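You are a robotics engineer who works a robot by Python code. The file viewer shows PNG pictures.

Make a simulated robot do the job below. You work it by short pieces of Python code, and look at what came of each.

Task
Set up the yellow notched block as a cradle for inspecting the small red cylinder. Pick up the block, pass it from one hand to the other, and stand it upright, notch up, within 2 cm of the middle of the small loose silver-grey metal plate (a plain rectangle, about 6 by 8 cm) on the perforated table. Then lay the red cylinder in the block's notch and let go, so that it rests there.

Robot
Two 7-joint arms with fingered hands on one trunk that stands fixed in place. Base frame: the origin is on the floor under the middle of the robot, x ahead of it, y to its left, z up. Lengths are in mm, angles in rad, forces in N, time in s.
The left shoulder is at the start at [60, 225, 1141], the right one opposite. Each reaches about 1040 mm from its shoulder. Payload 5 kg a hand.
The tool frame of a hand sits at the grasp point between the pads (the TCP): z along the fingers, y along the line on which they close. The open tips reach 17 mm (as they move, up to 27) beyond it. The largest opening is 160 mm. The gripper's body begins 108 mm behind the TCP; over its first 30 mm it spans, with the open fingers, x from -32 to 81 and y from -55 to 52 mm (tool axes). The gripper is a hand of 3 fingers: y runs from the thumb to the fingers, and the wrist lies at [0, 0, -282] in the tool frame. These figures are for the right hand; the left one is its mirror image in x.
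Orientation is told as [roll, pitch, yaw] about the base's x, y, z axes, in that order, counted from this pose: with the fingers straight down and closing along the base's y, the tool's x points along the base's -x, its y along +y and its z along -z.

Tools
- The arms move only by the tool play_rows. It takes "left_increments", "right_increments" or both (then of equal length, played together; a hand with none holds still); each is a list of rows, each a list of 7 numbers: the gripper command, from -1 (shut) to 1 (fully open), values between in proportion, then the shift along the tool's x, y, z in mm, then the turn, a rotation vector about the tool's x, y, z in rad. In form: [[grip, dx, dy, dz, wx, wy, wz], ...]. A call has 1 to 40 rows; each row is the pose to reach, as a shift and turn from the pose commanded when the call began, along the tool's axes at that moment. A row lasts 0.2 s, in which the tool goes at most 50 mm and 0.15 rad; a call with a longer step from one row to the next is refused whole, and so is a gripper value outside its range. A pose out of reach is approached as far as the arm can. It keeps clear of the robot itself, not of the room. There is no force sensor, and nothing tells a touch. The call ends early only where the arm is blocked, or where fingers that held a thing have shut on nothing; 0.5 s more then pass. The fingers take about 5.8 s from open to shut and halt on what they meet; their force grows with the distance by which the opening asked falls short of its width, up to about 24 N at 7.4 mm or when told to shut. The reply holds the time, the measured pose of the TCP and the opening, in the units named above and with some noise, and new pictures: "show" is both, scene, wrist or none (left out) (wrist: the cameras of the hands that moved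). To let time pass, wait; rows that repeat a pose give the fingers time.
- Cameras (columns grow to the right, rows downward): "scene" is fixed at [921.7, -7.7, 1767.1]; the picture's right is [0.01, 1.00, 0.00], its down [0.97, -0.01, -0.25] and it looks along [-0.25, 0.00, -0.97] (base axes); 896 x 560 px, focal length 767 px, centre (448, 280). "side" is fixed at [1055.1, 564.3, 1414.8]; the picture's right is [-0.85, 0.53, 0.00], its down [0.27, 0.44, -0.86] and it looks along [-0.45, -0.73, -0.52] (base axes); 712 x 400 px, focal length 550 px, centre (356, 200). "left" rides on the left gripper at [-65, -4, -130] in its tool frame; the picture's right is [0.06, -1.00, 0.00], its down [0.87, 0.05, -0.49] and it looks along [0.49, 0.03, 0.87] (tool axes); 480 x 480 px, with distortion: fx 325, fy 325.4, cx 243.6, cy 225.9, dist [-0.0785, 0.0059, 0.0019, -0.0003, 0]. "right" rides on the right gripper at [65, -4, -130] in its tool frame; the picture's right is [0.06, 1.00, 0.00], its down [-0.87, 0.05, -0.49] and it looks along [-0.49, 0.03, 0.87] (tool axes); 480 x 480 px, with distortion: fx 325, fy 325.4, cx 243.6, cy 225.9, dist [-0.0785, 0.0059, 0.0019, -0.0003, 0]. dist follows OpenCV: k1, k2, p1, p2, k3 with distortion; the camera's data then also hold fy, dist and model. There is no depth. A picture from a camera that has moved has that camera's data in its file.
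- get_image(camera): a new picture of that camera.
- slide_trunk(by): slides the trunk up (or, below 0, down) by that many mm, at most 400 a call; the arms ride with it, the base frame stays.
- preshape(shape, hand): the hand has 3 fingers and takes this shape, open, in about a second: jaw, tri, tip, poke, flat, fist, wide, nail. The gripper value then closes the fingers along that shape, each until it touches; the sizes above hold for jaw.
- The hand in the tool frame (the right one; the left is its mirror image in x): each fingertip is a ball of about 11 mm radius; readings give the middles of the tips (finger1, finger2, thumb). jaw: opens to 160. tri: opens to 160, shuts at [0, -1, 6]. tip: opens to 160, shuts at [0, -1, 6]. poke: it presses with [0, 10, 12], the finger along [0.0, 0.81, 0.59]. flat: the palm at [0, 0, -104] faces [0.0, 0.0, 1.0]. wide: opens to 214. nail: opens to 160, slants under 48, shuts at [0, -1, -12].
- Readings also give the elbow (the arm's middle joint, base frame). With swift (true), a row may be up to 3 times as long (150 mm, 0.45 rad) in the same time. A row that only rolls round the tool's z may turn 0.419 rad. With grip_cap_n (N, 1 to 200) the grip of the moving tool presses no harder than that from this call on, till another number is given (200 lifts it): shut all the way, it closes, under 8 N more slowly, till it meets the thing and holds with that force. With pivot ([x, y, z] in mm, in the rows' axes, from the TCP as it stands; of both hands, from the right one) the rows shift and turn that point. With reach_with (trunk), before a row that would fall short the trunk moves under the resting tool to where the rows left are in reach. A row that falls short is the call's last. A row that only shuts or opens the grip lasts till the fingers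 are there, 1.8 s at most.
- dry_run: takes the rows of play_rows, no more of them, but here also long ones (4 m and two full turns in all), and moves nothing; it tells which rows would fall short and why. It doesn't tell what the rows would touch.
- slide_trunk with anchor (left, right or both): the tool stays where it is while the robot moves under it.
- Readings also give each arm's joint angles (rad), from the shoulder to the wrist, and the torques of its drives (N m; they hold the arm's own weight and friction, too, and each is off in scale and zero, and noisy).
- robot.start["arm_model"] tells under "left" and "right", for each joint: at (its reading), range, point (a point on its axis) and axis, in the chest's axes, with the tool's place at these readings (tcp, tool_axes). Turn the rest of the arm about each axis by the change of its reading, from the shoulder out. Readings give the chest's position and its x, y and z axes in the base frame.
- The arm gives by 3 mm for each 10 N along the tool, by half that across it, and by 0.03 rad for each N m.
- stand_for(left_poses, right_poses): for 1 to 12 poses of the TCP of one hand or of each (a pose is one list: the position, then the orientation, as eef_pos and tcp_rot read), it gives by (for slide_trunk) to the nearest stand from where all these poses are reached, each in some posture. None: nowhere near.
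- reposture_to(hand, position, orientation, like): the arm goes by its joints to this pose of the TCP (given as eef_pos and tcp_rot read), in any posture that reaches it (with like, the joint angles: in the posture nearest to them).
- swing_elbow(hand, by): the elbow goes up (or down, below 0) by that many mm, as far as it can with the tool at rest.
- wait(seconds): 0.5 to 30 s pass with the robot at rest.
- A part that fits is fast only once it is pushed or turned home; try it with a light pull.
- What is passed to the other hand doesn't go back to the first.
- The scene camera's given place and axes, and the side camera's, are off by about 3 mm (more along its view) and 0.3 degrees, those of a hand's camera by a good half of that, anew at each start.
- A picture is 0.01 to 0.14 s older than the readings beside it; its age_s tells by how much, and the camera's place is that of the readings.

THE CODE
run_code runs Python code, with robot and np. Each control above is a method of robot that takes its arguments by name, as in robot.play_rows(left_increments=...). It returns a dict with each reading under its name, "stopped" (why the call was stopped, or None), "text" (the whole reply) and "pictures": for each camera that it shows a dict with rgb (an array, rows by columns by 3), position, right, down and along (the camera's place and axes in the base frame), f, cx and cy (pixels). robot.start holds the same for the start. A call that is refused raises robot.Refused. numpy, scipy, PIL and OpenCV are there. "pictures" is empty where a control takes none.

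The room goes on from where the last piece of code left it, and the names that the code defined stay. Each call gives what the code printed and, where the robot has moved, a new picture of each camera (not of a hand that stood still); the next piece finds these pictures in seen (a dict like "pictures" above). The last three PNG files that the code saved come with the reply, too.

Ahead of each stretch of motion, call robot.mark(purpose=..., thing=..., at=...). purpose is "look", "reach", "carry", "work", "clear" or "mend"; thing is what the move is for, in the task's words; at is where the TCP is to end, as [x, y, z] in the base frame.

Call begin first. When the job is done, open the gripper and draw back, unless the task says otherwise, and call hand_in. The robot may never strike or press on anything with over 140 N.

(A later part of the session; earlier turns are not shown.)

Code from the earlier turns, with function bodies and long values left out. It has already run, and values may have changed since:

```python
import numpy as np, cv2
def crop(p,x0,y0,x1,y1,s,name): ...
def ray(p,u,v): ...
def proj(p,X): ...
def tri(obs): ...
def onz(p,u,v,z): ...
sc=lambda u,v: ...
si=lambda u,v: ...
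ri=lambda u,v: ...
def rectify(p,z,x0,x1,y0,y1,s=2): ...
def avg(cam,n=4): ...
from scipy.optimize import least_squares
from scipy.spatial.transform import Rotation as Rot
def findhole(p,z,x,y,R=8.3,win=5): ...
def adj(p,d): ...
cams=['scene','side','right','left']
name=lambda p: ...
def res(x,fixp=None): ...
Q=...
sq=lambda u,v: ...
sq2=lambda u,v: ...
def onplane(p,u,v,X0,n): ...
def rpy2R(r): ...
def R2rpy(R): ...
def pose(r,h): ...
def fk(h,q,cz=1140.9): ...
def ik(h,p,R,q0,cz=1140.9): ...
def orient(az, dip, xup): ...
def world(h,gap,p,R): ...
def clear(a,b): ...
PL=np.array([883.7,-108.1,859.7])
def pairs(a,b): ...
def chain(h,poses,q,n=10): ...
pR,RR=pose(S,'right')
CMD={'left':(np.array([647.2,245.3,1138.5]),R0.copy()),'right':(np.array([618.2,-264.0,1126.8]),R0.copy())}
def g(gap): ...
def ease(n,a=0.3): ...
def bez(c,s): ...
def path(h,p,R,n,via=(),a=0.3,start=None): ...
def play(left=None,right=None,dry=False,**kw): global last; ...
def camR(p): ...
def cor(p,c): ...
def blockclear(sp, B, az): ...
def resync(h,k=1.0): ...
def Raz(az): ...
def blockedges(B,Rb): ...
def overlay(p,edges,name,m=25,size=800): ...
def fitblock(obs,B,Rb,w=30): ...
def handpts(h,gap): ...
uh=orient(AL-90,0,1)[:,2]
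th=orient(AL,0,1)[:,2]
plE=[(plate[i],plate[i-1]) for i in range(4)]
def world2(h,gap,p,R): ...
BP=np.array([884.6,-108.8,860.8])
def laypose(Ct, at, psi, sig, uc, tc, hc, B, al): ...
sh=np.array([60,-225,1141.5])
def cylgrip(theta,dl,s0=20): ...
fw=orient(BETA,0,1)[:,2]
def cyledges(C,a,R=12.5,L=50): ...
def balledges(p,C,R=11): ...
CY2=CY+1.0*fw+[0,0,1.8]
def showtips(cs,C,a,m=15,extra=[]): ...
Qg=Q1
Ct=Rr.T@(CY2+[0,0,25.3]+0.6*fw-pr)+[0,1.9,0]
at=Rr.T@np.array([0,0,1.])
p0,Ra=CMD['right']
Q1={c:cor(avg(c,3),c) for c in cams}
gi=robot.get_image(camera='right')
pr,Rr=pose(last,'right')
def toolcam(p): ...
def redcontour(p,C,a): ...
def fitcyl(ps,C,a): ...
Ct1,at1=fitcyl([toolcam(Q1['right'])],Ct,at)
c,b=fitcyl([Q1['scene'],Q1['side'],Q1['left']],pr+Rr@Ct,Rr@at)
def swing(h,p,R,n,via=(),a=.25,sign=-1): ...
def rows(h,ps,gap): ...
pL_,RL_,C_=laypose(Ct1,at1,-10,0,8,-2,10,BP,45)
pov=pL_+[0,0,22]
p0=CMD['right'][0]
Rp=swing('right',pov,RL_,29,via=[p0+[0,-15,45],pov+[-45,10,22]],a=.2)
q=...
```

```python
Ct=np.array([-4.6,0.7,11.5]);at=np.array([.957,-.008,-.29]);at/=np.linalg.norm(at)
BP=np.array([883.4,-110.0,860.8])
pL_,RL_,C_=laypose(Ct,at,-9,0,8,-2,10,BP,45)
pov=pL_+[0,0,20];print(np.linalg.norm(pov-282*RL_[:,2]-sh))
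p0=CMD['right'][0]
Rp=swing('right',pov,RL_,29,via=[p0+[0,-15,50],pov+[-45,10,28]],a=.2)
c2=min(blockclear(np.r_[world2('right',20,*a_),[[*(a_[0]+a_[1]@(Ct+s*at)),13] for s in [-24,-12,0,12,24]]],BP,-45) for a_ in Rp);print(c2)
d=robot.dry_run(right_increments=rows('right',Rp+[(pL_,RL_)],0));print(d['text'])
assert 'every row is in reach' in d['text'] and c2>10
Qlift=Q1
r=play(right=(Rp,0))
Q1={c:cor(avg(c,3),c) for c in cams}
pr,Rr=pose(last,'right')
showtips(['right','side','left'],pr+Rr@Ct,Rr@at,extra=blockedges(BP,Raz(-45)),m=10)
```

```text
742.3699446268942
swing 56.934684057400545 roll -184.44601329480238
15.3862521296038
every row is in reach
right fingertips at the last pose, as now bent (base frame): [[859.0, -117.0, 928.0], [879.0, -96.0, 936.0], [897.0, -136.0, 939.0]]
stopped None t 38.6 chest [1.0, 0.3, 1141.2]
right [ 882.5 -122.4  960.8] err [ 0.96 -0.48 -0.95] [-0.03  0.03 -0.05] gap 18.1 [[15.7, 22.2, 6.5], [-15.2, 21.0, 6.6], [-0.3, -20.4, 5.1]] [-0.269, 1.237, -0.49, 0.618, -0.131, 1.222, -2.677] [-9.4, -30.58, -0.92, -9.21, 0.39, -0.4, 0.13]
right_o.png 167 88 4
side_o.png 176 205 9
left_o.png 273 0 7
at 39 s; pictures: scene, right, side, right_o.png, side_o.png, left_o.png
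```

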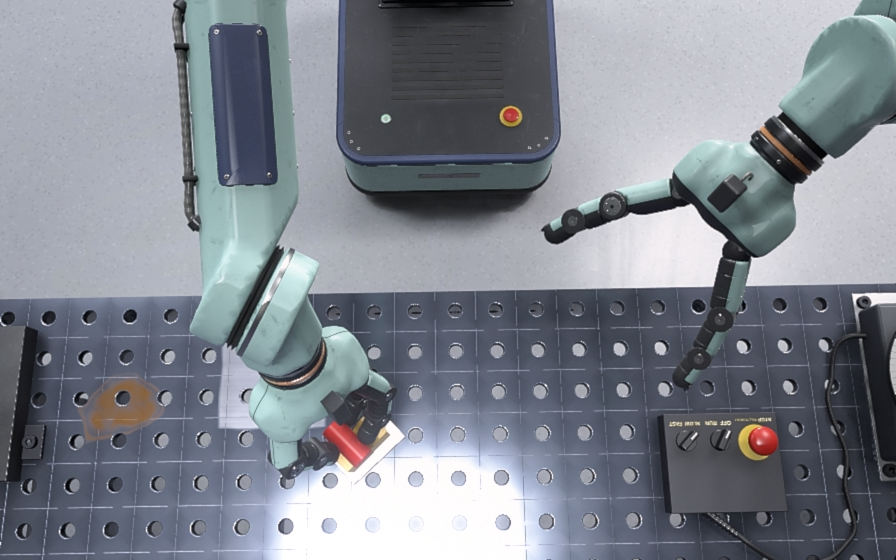

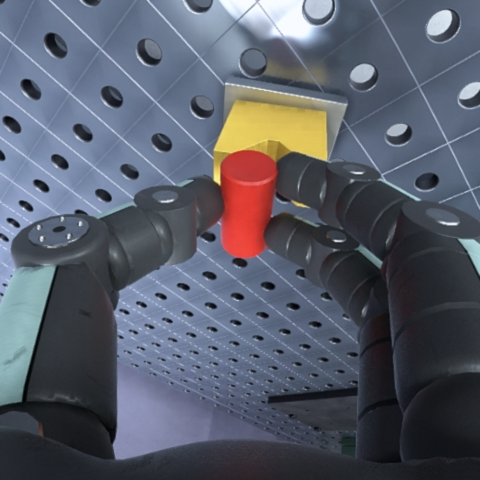

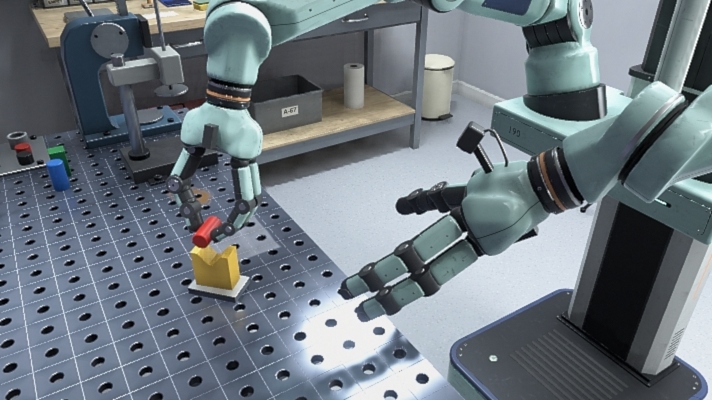

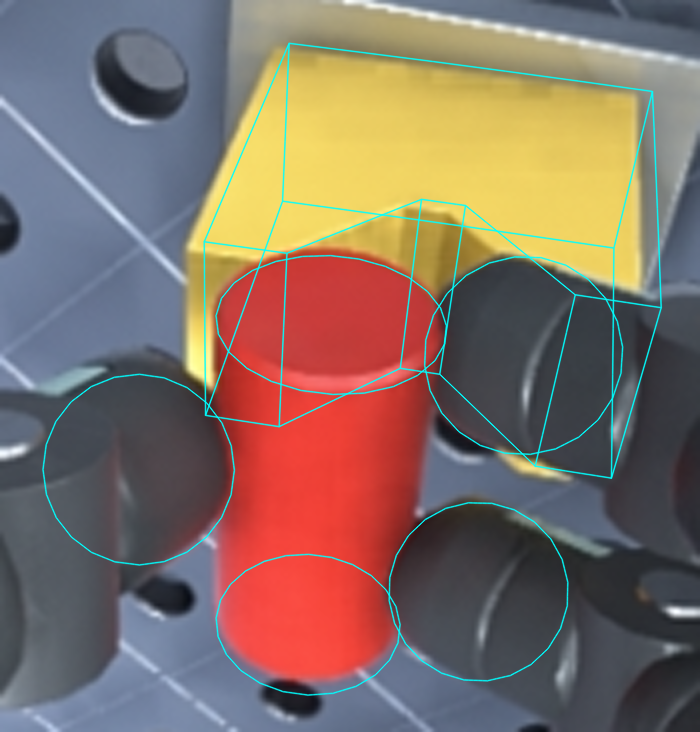

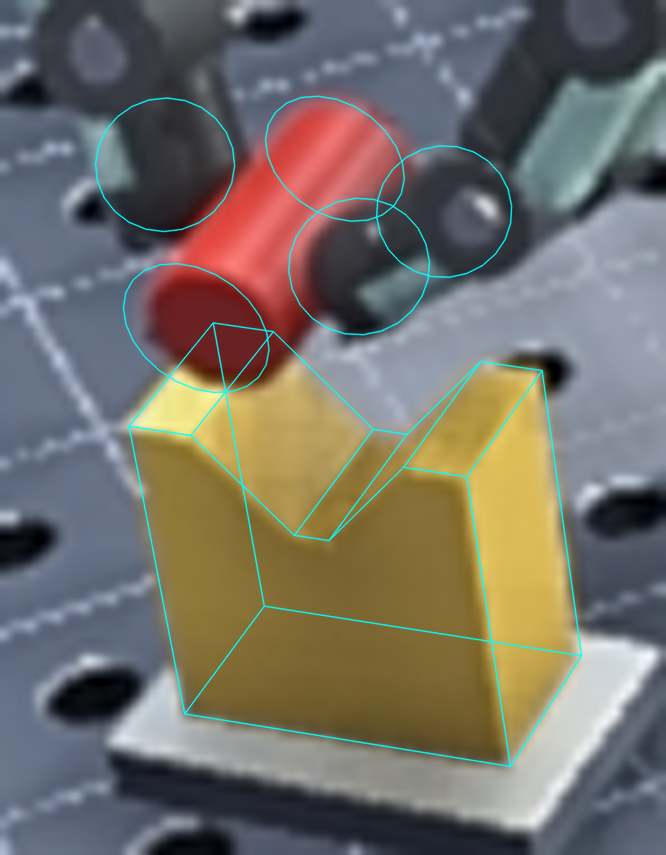

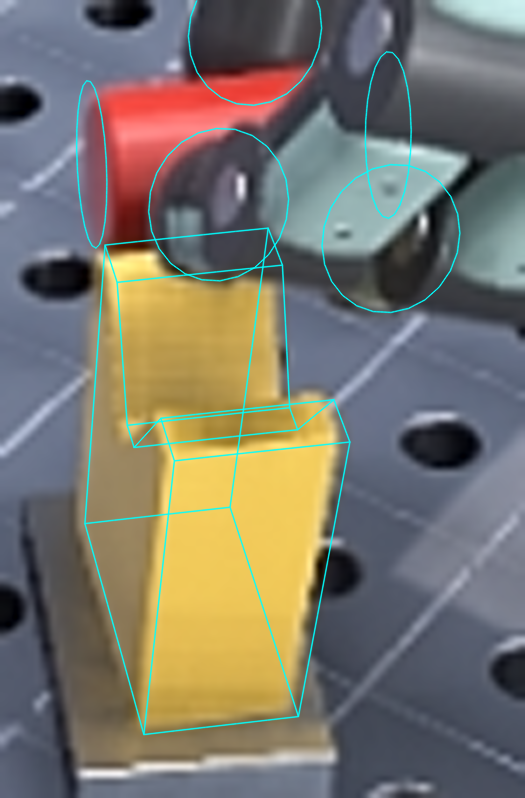

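```python
tcm=toolcam(Q1['right']);wc=dict(tcm);wc['position']=pr+Rr@tcm['position']
for k in ['right','down','along']:wc[k]=Rr@tcm[k]
oR=[(wc,167+a/4,88+b/4,X) for a,b,X in [(277,49,(30,-15,0)),(637,96,(-30,-15,0)),(186,250,(30,-15,61.3)),(405,207,(3.1,-15,43.4)),(450,213,(-3.1,-15,43.4))]]
B3,_=fitblock(oR,BP,Raz(-45),w=200);print('block by hand camera, u t z',Raz(-45).T@(B3-BP))
fitcyl([tcm],Ct,at)
c,b=fitcyl([Q1['scene'],Q1['side']],pr+Rr@Ct,Rr@at);print('cyl by fixed cameras',Raz(-45).T@(c-pr-Rr@Ct),Raz(-45).T@b)
BE=BP+2.1*uh+1.3*th+[0,0,.7]
for psi,sig in [(-9,0),(-7,1),(-5,3)]:
  for uc in [8,9.5]:
    for hc in [9,10,11,12]:
        p,R,C=laypose(Ct,at,psi,sig,uc,-2.5,hc,BE,45)
        cs=np.array([[*(C+s*R@at),12.5] for s in np.linspace(-20,20,17)])
        print(psi,sig,uc,hc,np.array([blockclear(cs,BE,-45)]+[blockclear(world2('right',k,p+.7*R[:,2]+.6*R[:,1],R),BE,-45) for k in [20,27]]),np.linalg.norm(p-282*R[:,2]-sh).round())
showtips(['scene'],pr+Rr@Ct,Rr@at,extra=blockedges(BP,Raz(-45)),m=10)
```

```text
B [ 886.03 -110.18  861.36] mid [ 886.04 -110.16  889.36] rpy [ -0.04  -0.02 -44.99] rms 0.22
block by hand camera, u t z [1.99 1.73 0.56]
cyl [-5.42  0.89 15.46] [0.969, -0.01, -0.249] rms 1.9
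cyl [ 885.89 -117.82  950.95] [-0.688, -0.723, 0.057] rms 1.93
cyl by fixed cameras [-1.73 -2.09 -0.19] [ 0.02 -1.    0.06]
-9 0 8 9 [ 1.63 -0.22 -2.05] 742.0
-9 0 8 10 [ 2.29  0.27 -1.55] 742.0
-9 0 8 11 [ 2.99  0.8  -1.2 ] 742.0
-9 0 8 12 [ 3.71  1.39 -0.99] 742.0
-9 0 9.5 9 [ 0.51  0.62 -1.47] 743.0
-9 0 9.5 10 [ 1.22  1.13 -1.19] 743.0
-9 0 9.5 11 [ 1.97  1.66 -0.53] 743.0
-9 0 9.5 12 [2.74 2.21 0.14] 743.0
-7 1 8 9 [ 1.48 -0.16 -1.92] 745.0
-7 1 8 10 [ 2.15  0.34 -1.38] 745.0
-7 1 8 11 [ 2.83  0.9  -1.2 ] 745.0
-7 1 8 12 [ 3.55  1.51 -0.93] 745.0
-7 1 9.5 9 [ 0.36  0.68 -1.37] 746.0
-7 1 9.5 10 [ 1.07  1.2  -1.13] 746.0
-7 1 9.5 11 [ 1.8   1.74 -0.47] 746.0
-7 1 9.5 12 [2.57 2.31 0.19] 746.0
-5 3 8 9 [ 1.19 -0.28 -1.97] 743.0
-5 3 8 10 [ 1.86  0.22 -1.41] 743.0
-5 3 8 11 [ 2.53  0.79 -1.2 ] 744.0
-5 3 8 12 [ 3.23  1.41 -0.96] 744.0
-5 3 9.5 9 [ 0.07  0.56 -1.44] 744.0
-5 3 9.5 10 [ 0.76  1.08 -1.16] 744.0
-5 3 9.5 11 [ 1.48  1.62 -0.5 ] 745.0
-5 3 9.5 12 [2.23 2.2  0.16] 745.0
scene_o.png 307 396 9
at 39 s; pictures: scene_o.png
```

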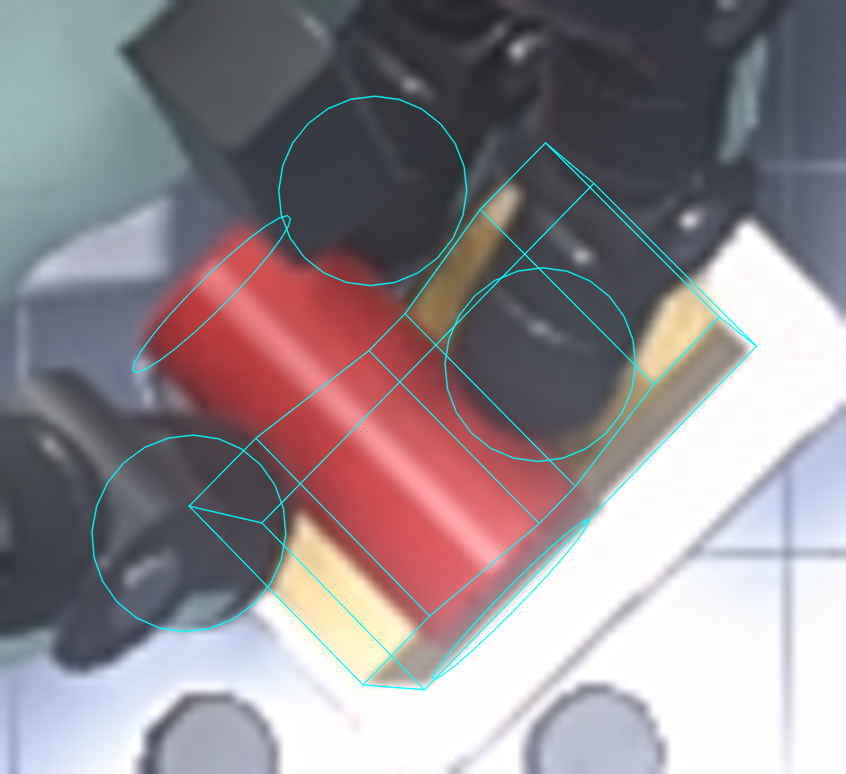

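```python
resync('right',1.0)
BE=BP+2.0*uh+1.7*th+[0,0,.5]
pL_,RL_,C_=laypose(Ct,at,-9,0,9.8,-2.5,9.3,BE,45)
robot.mark(purpose='carry',thing='small red cylinder',at=list(map(float,pL_)))
r=play(right=(path('right',pL_,RL_,6,via=[pL_+[0,0,8]],a=.5),0))
Q1={c:cor(avg(c,3),c) for c in cams}
crop(Q1['side'],176,215,260,305,10,'a.png')
crop(Q1['right'],160,90,350,280,5,'b.png')
pr,Rr=pose(last,'right');print(Raz(-45).T@(pr+Rr@Ct-BE)-[0,0,61.3])
c,b=fitcyl([Q1['scene'],Q1['side']],pr+Rr@Ct,Rr@at);print('cyl by fixed cameras',Raz(-45).T@(c-BP)-[0,0,61.3],Raz(-45).T@b)
```

```text
stopped None t 40.0 chest [1.1, 0.3, 1141.2]
right [ 884.4 -123.9  941.9] err [-0.68 -0.14  0.35] [ 0.16  0.15 -0.1 ] gap 18.1 [[15.7, 22.2, 6.5], [-15.2, 21.0, 6.6], [-0.3, -20.4, 5.1]] [-0.255, 1.262, -0.48, 0.613, -0.124, 1.192, -2.67] [-10.52, -32.2, -0.78, -10.09, 0.39, -0.32, 0.08]
[ 9.39 -3.08  9.64]
cyl [ 888.32 -119.    930.91] [-0.711, -0.703, 0.007] rms 2.03
cyl by fixed cameras [ 9.84 -2.89  8.81] [-0.01 -1.    0.01]
at 40 s; pictures: scene, right, side, a.png, b.png
```

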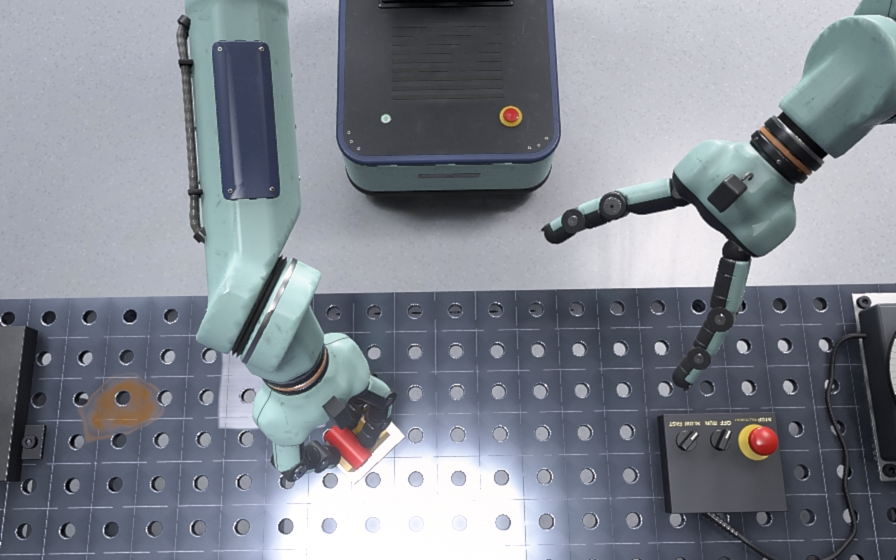

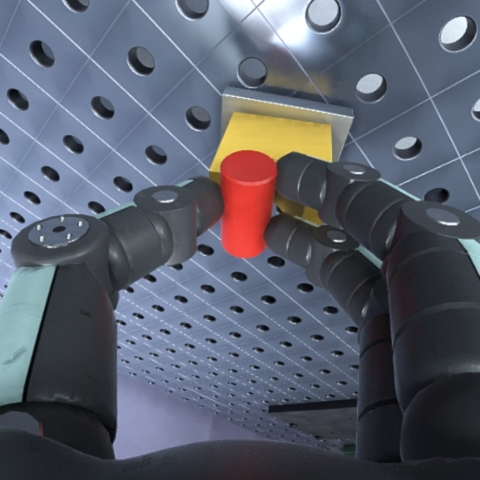

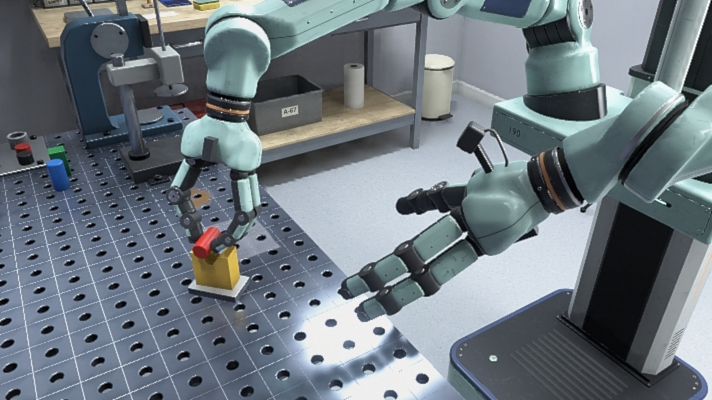

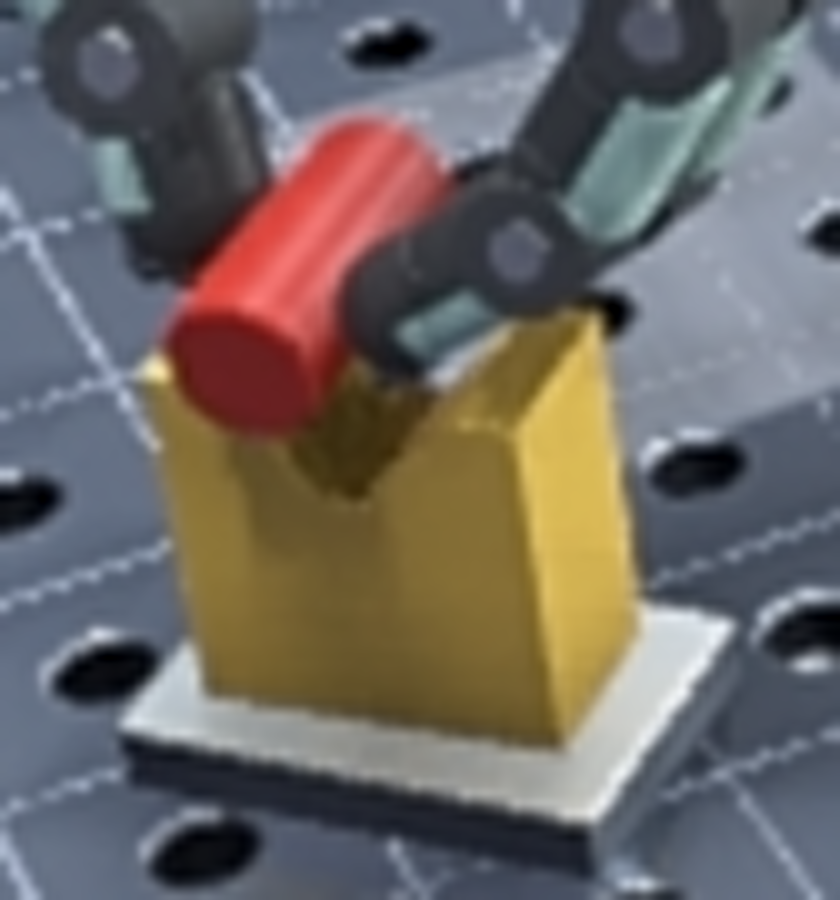

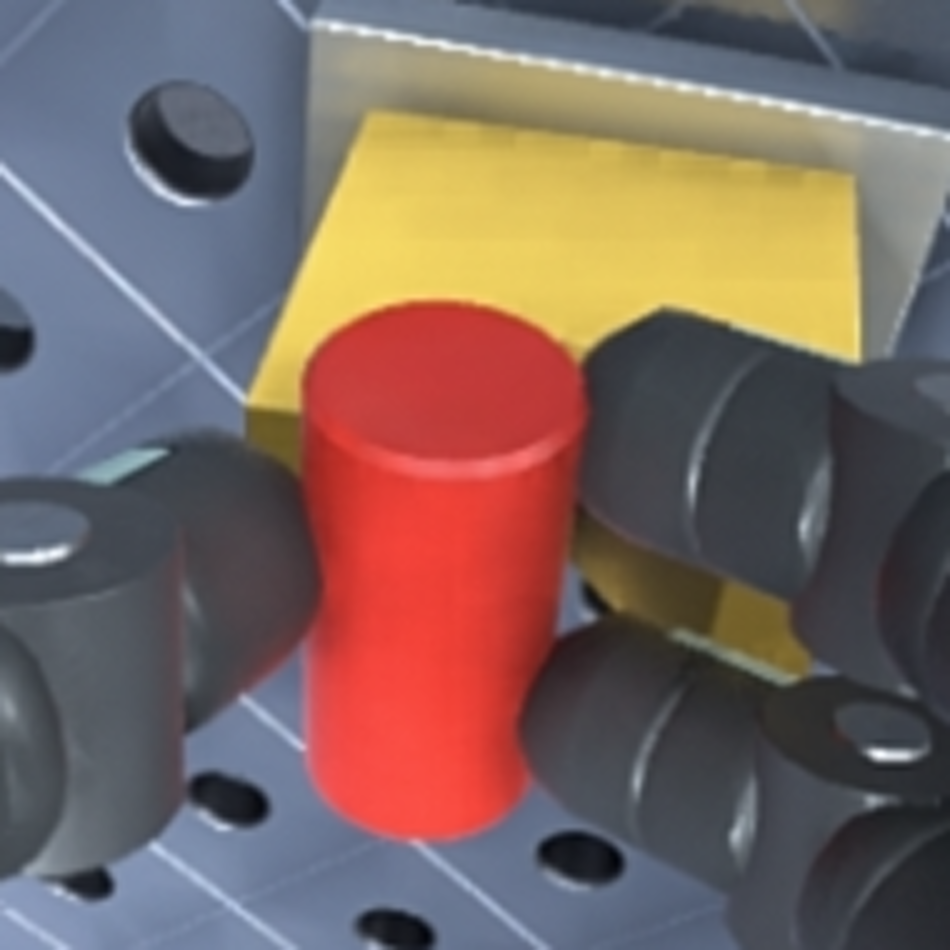

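```python
p0,Ra=CMD['right']
pend=p0+[-110,-70,120]
slow=[(p0,Ra)]+[(p0+[0,0,z],Ra) for z in [2,4.5,7.5,11]]
far=[(bez([p0+[0,0,11],p0+[-8,-4,75],pend],s),Ra) for s in [.03,.08,.16,.28,.43,.59,.74,.86,.95,1]]
gs=[26,29,32,35,38]+[160]*10
d=robot.dry_run(right_increments=rows('right',slow+far,gs));assert 'every row is in reach' in d['text']
robot.mark(purpose='clear',thing='small red cylinder',at=list(map(float,pend)))
r=play(right=(slow+far,gs))
Q1={c:cor(avg(c,3),c) for c in cams}
crop(Q1['side'],176,215,260,305,10,'a.png')
overlay(Q1['scene'],blockedges(BP,Raz(-45))+plE,'scene_o.png',m=12)
crop(Q1['left'],260,10,350,125,7,'b.png')
c,b=fitcyl([Q1['scene'],Q1['side']],BP+[0,0,59],-th);print('cyl by fixed cameras',Raz(-45).T@(c-BP)-[0,0,61.3],Raz(-45).T@b)
```

```text
stopped None t 44.3 chest [1.1, 0.4, 1141.6]
right [ 774.2 -196.4 1060.2] err [-0.88 -2.64 -1.35] [ 0.21 -0.04 -0.02] gap 159.7 [[15.4, 91.4, 5.7], [-15.0, 90.6, 5.9], [0.5, -92.0, 4.9]] [-0.401, 0.759, -0.531, 1.278, -0.127, 1.005, -2.714] [-7.73, -22.84, -0.48, -10.12, 0.36, -0.23, 0.09]
scene_o.png 313 393 7
cyl [ 883.13 -110.72  919.23] [-0.716, -0.698, 0.02] rms 0.79
cyl by fixed cameras [ 0.31 -0.7  -2.87] [-0.01 -1.    0.02]
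at 44 s; pictures: scene, right, side, a.png, scene_o.png, b.png
```

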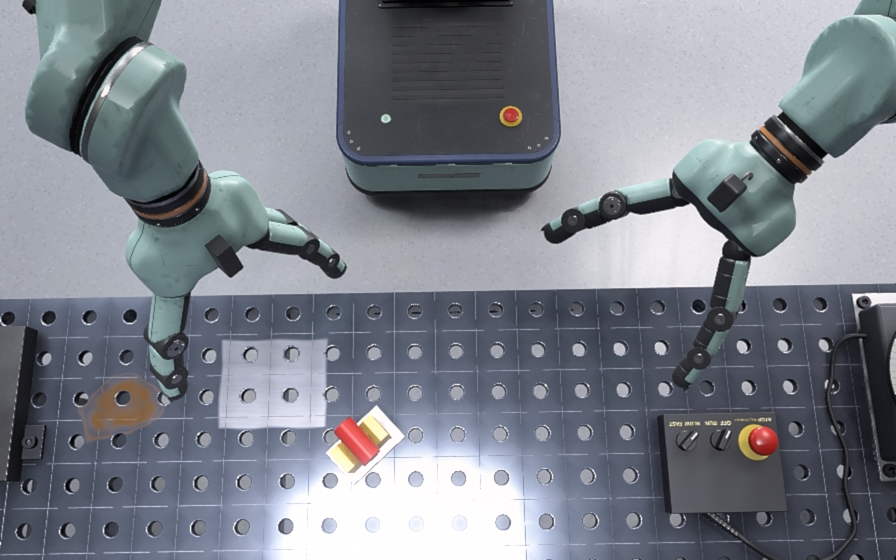

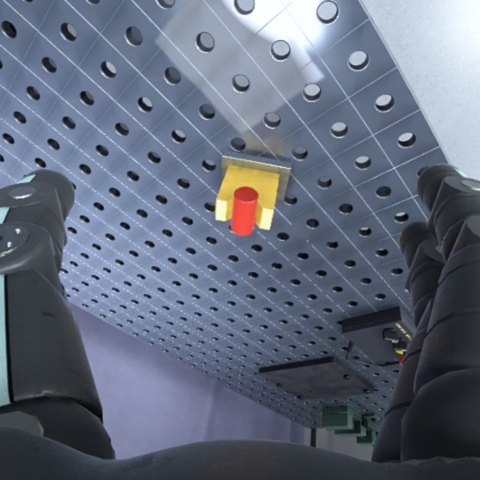

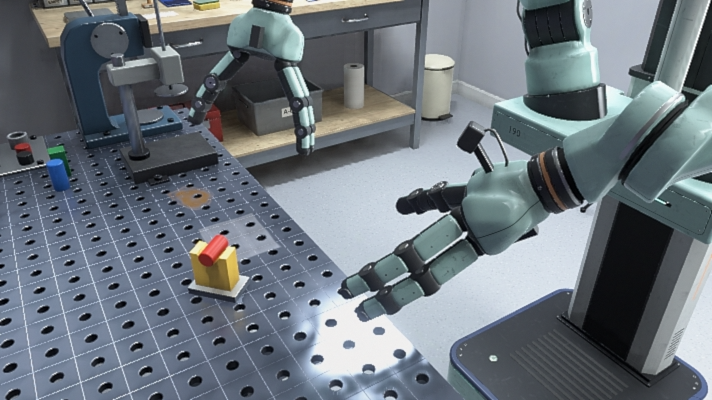

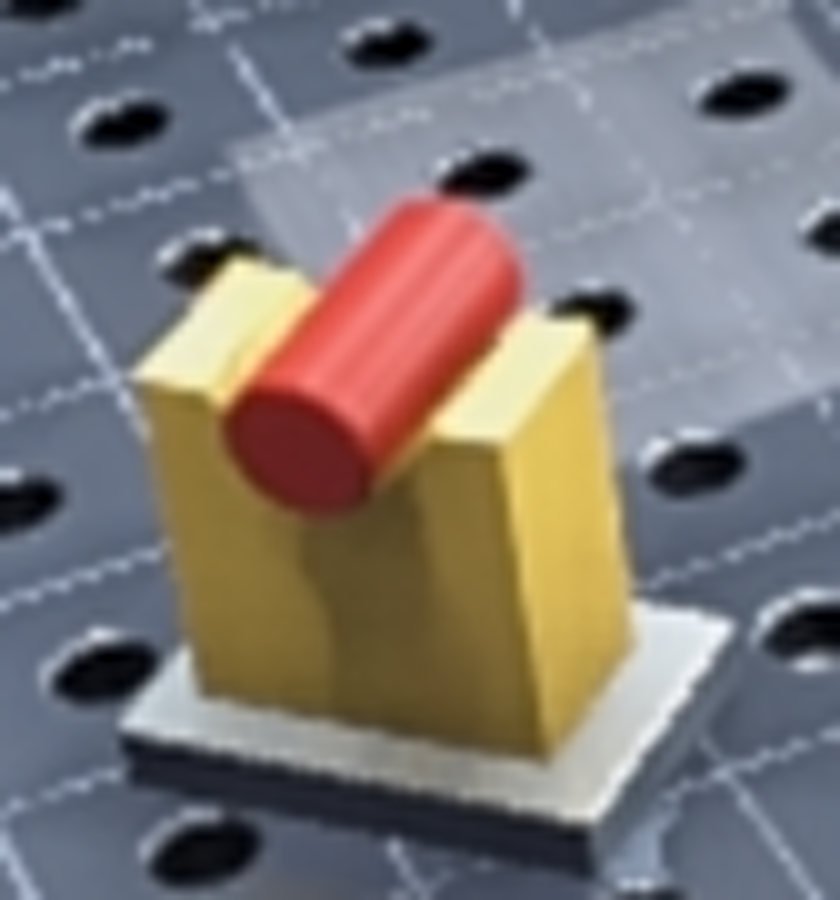

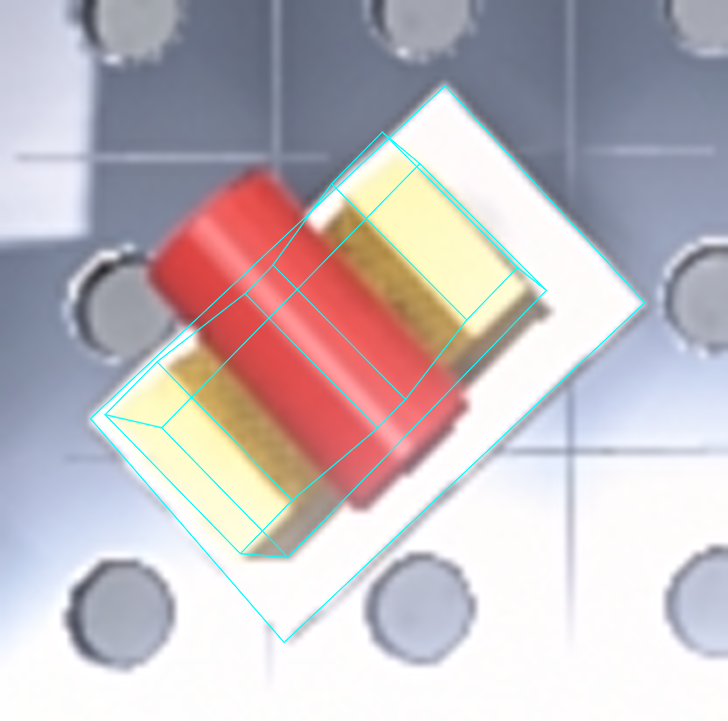

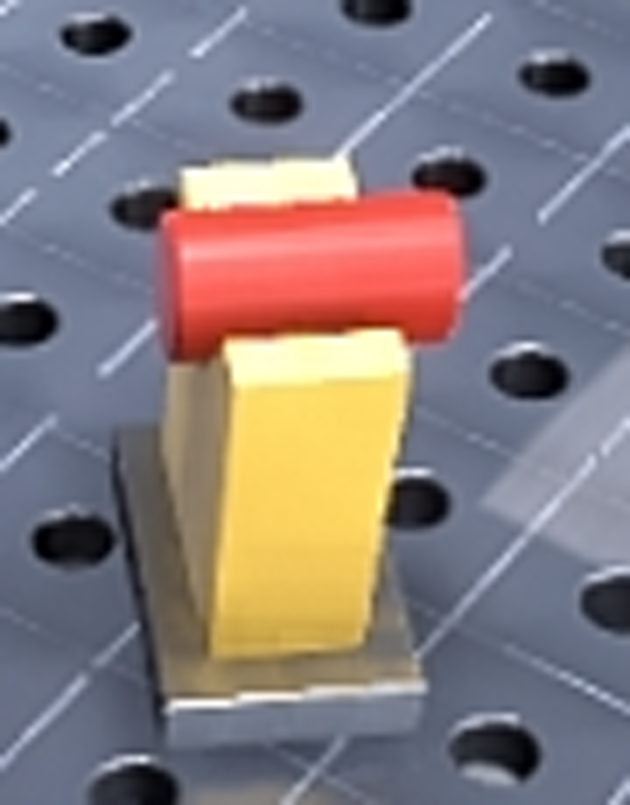

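```python
oS=[(Q1['side'],176+a/10,215+b/10,X) for a,b,X in [(133,378,(30,15,61.3)),(503,443,(-30,15,61.3)),(594,319,(-30,-15,61.3)),(235,258,(30,-15,61.3)),(200,694,(30,15,0)),(549,762,(-30,15,0))]]
oT=[(Q1['scene'],313+a/7,393+b/7,X) for a,b,X in [(240,555,(30,15,61.3)),(528,289,(-30,15,61.3))]]
Bf,Rf=fitblock(oS+oT,BP,Raz(-45),w=10)
print('block from plate middle (mm)',np.linalg.norm((Bf-PL)[:2]).round(1),'cylinder in block frame',Rf.T@(c-Bf))
```

```text
B [ 884.71 -109.08  861.08] mid [ 884.84 -108.94  889.08] rpy [ -0.39  -0.02 -47.59] rms 0.3
block from plate middle (mm) 1.4 cylinder in block frame [ 0.16 -2.67 58.14]
at 44 s; pictures: none, as the robot has not moved
```

Request:
hand_in()

```text
Handed in.
```

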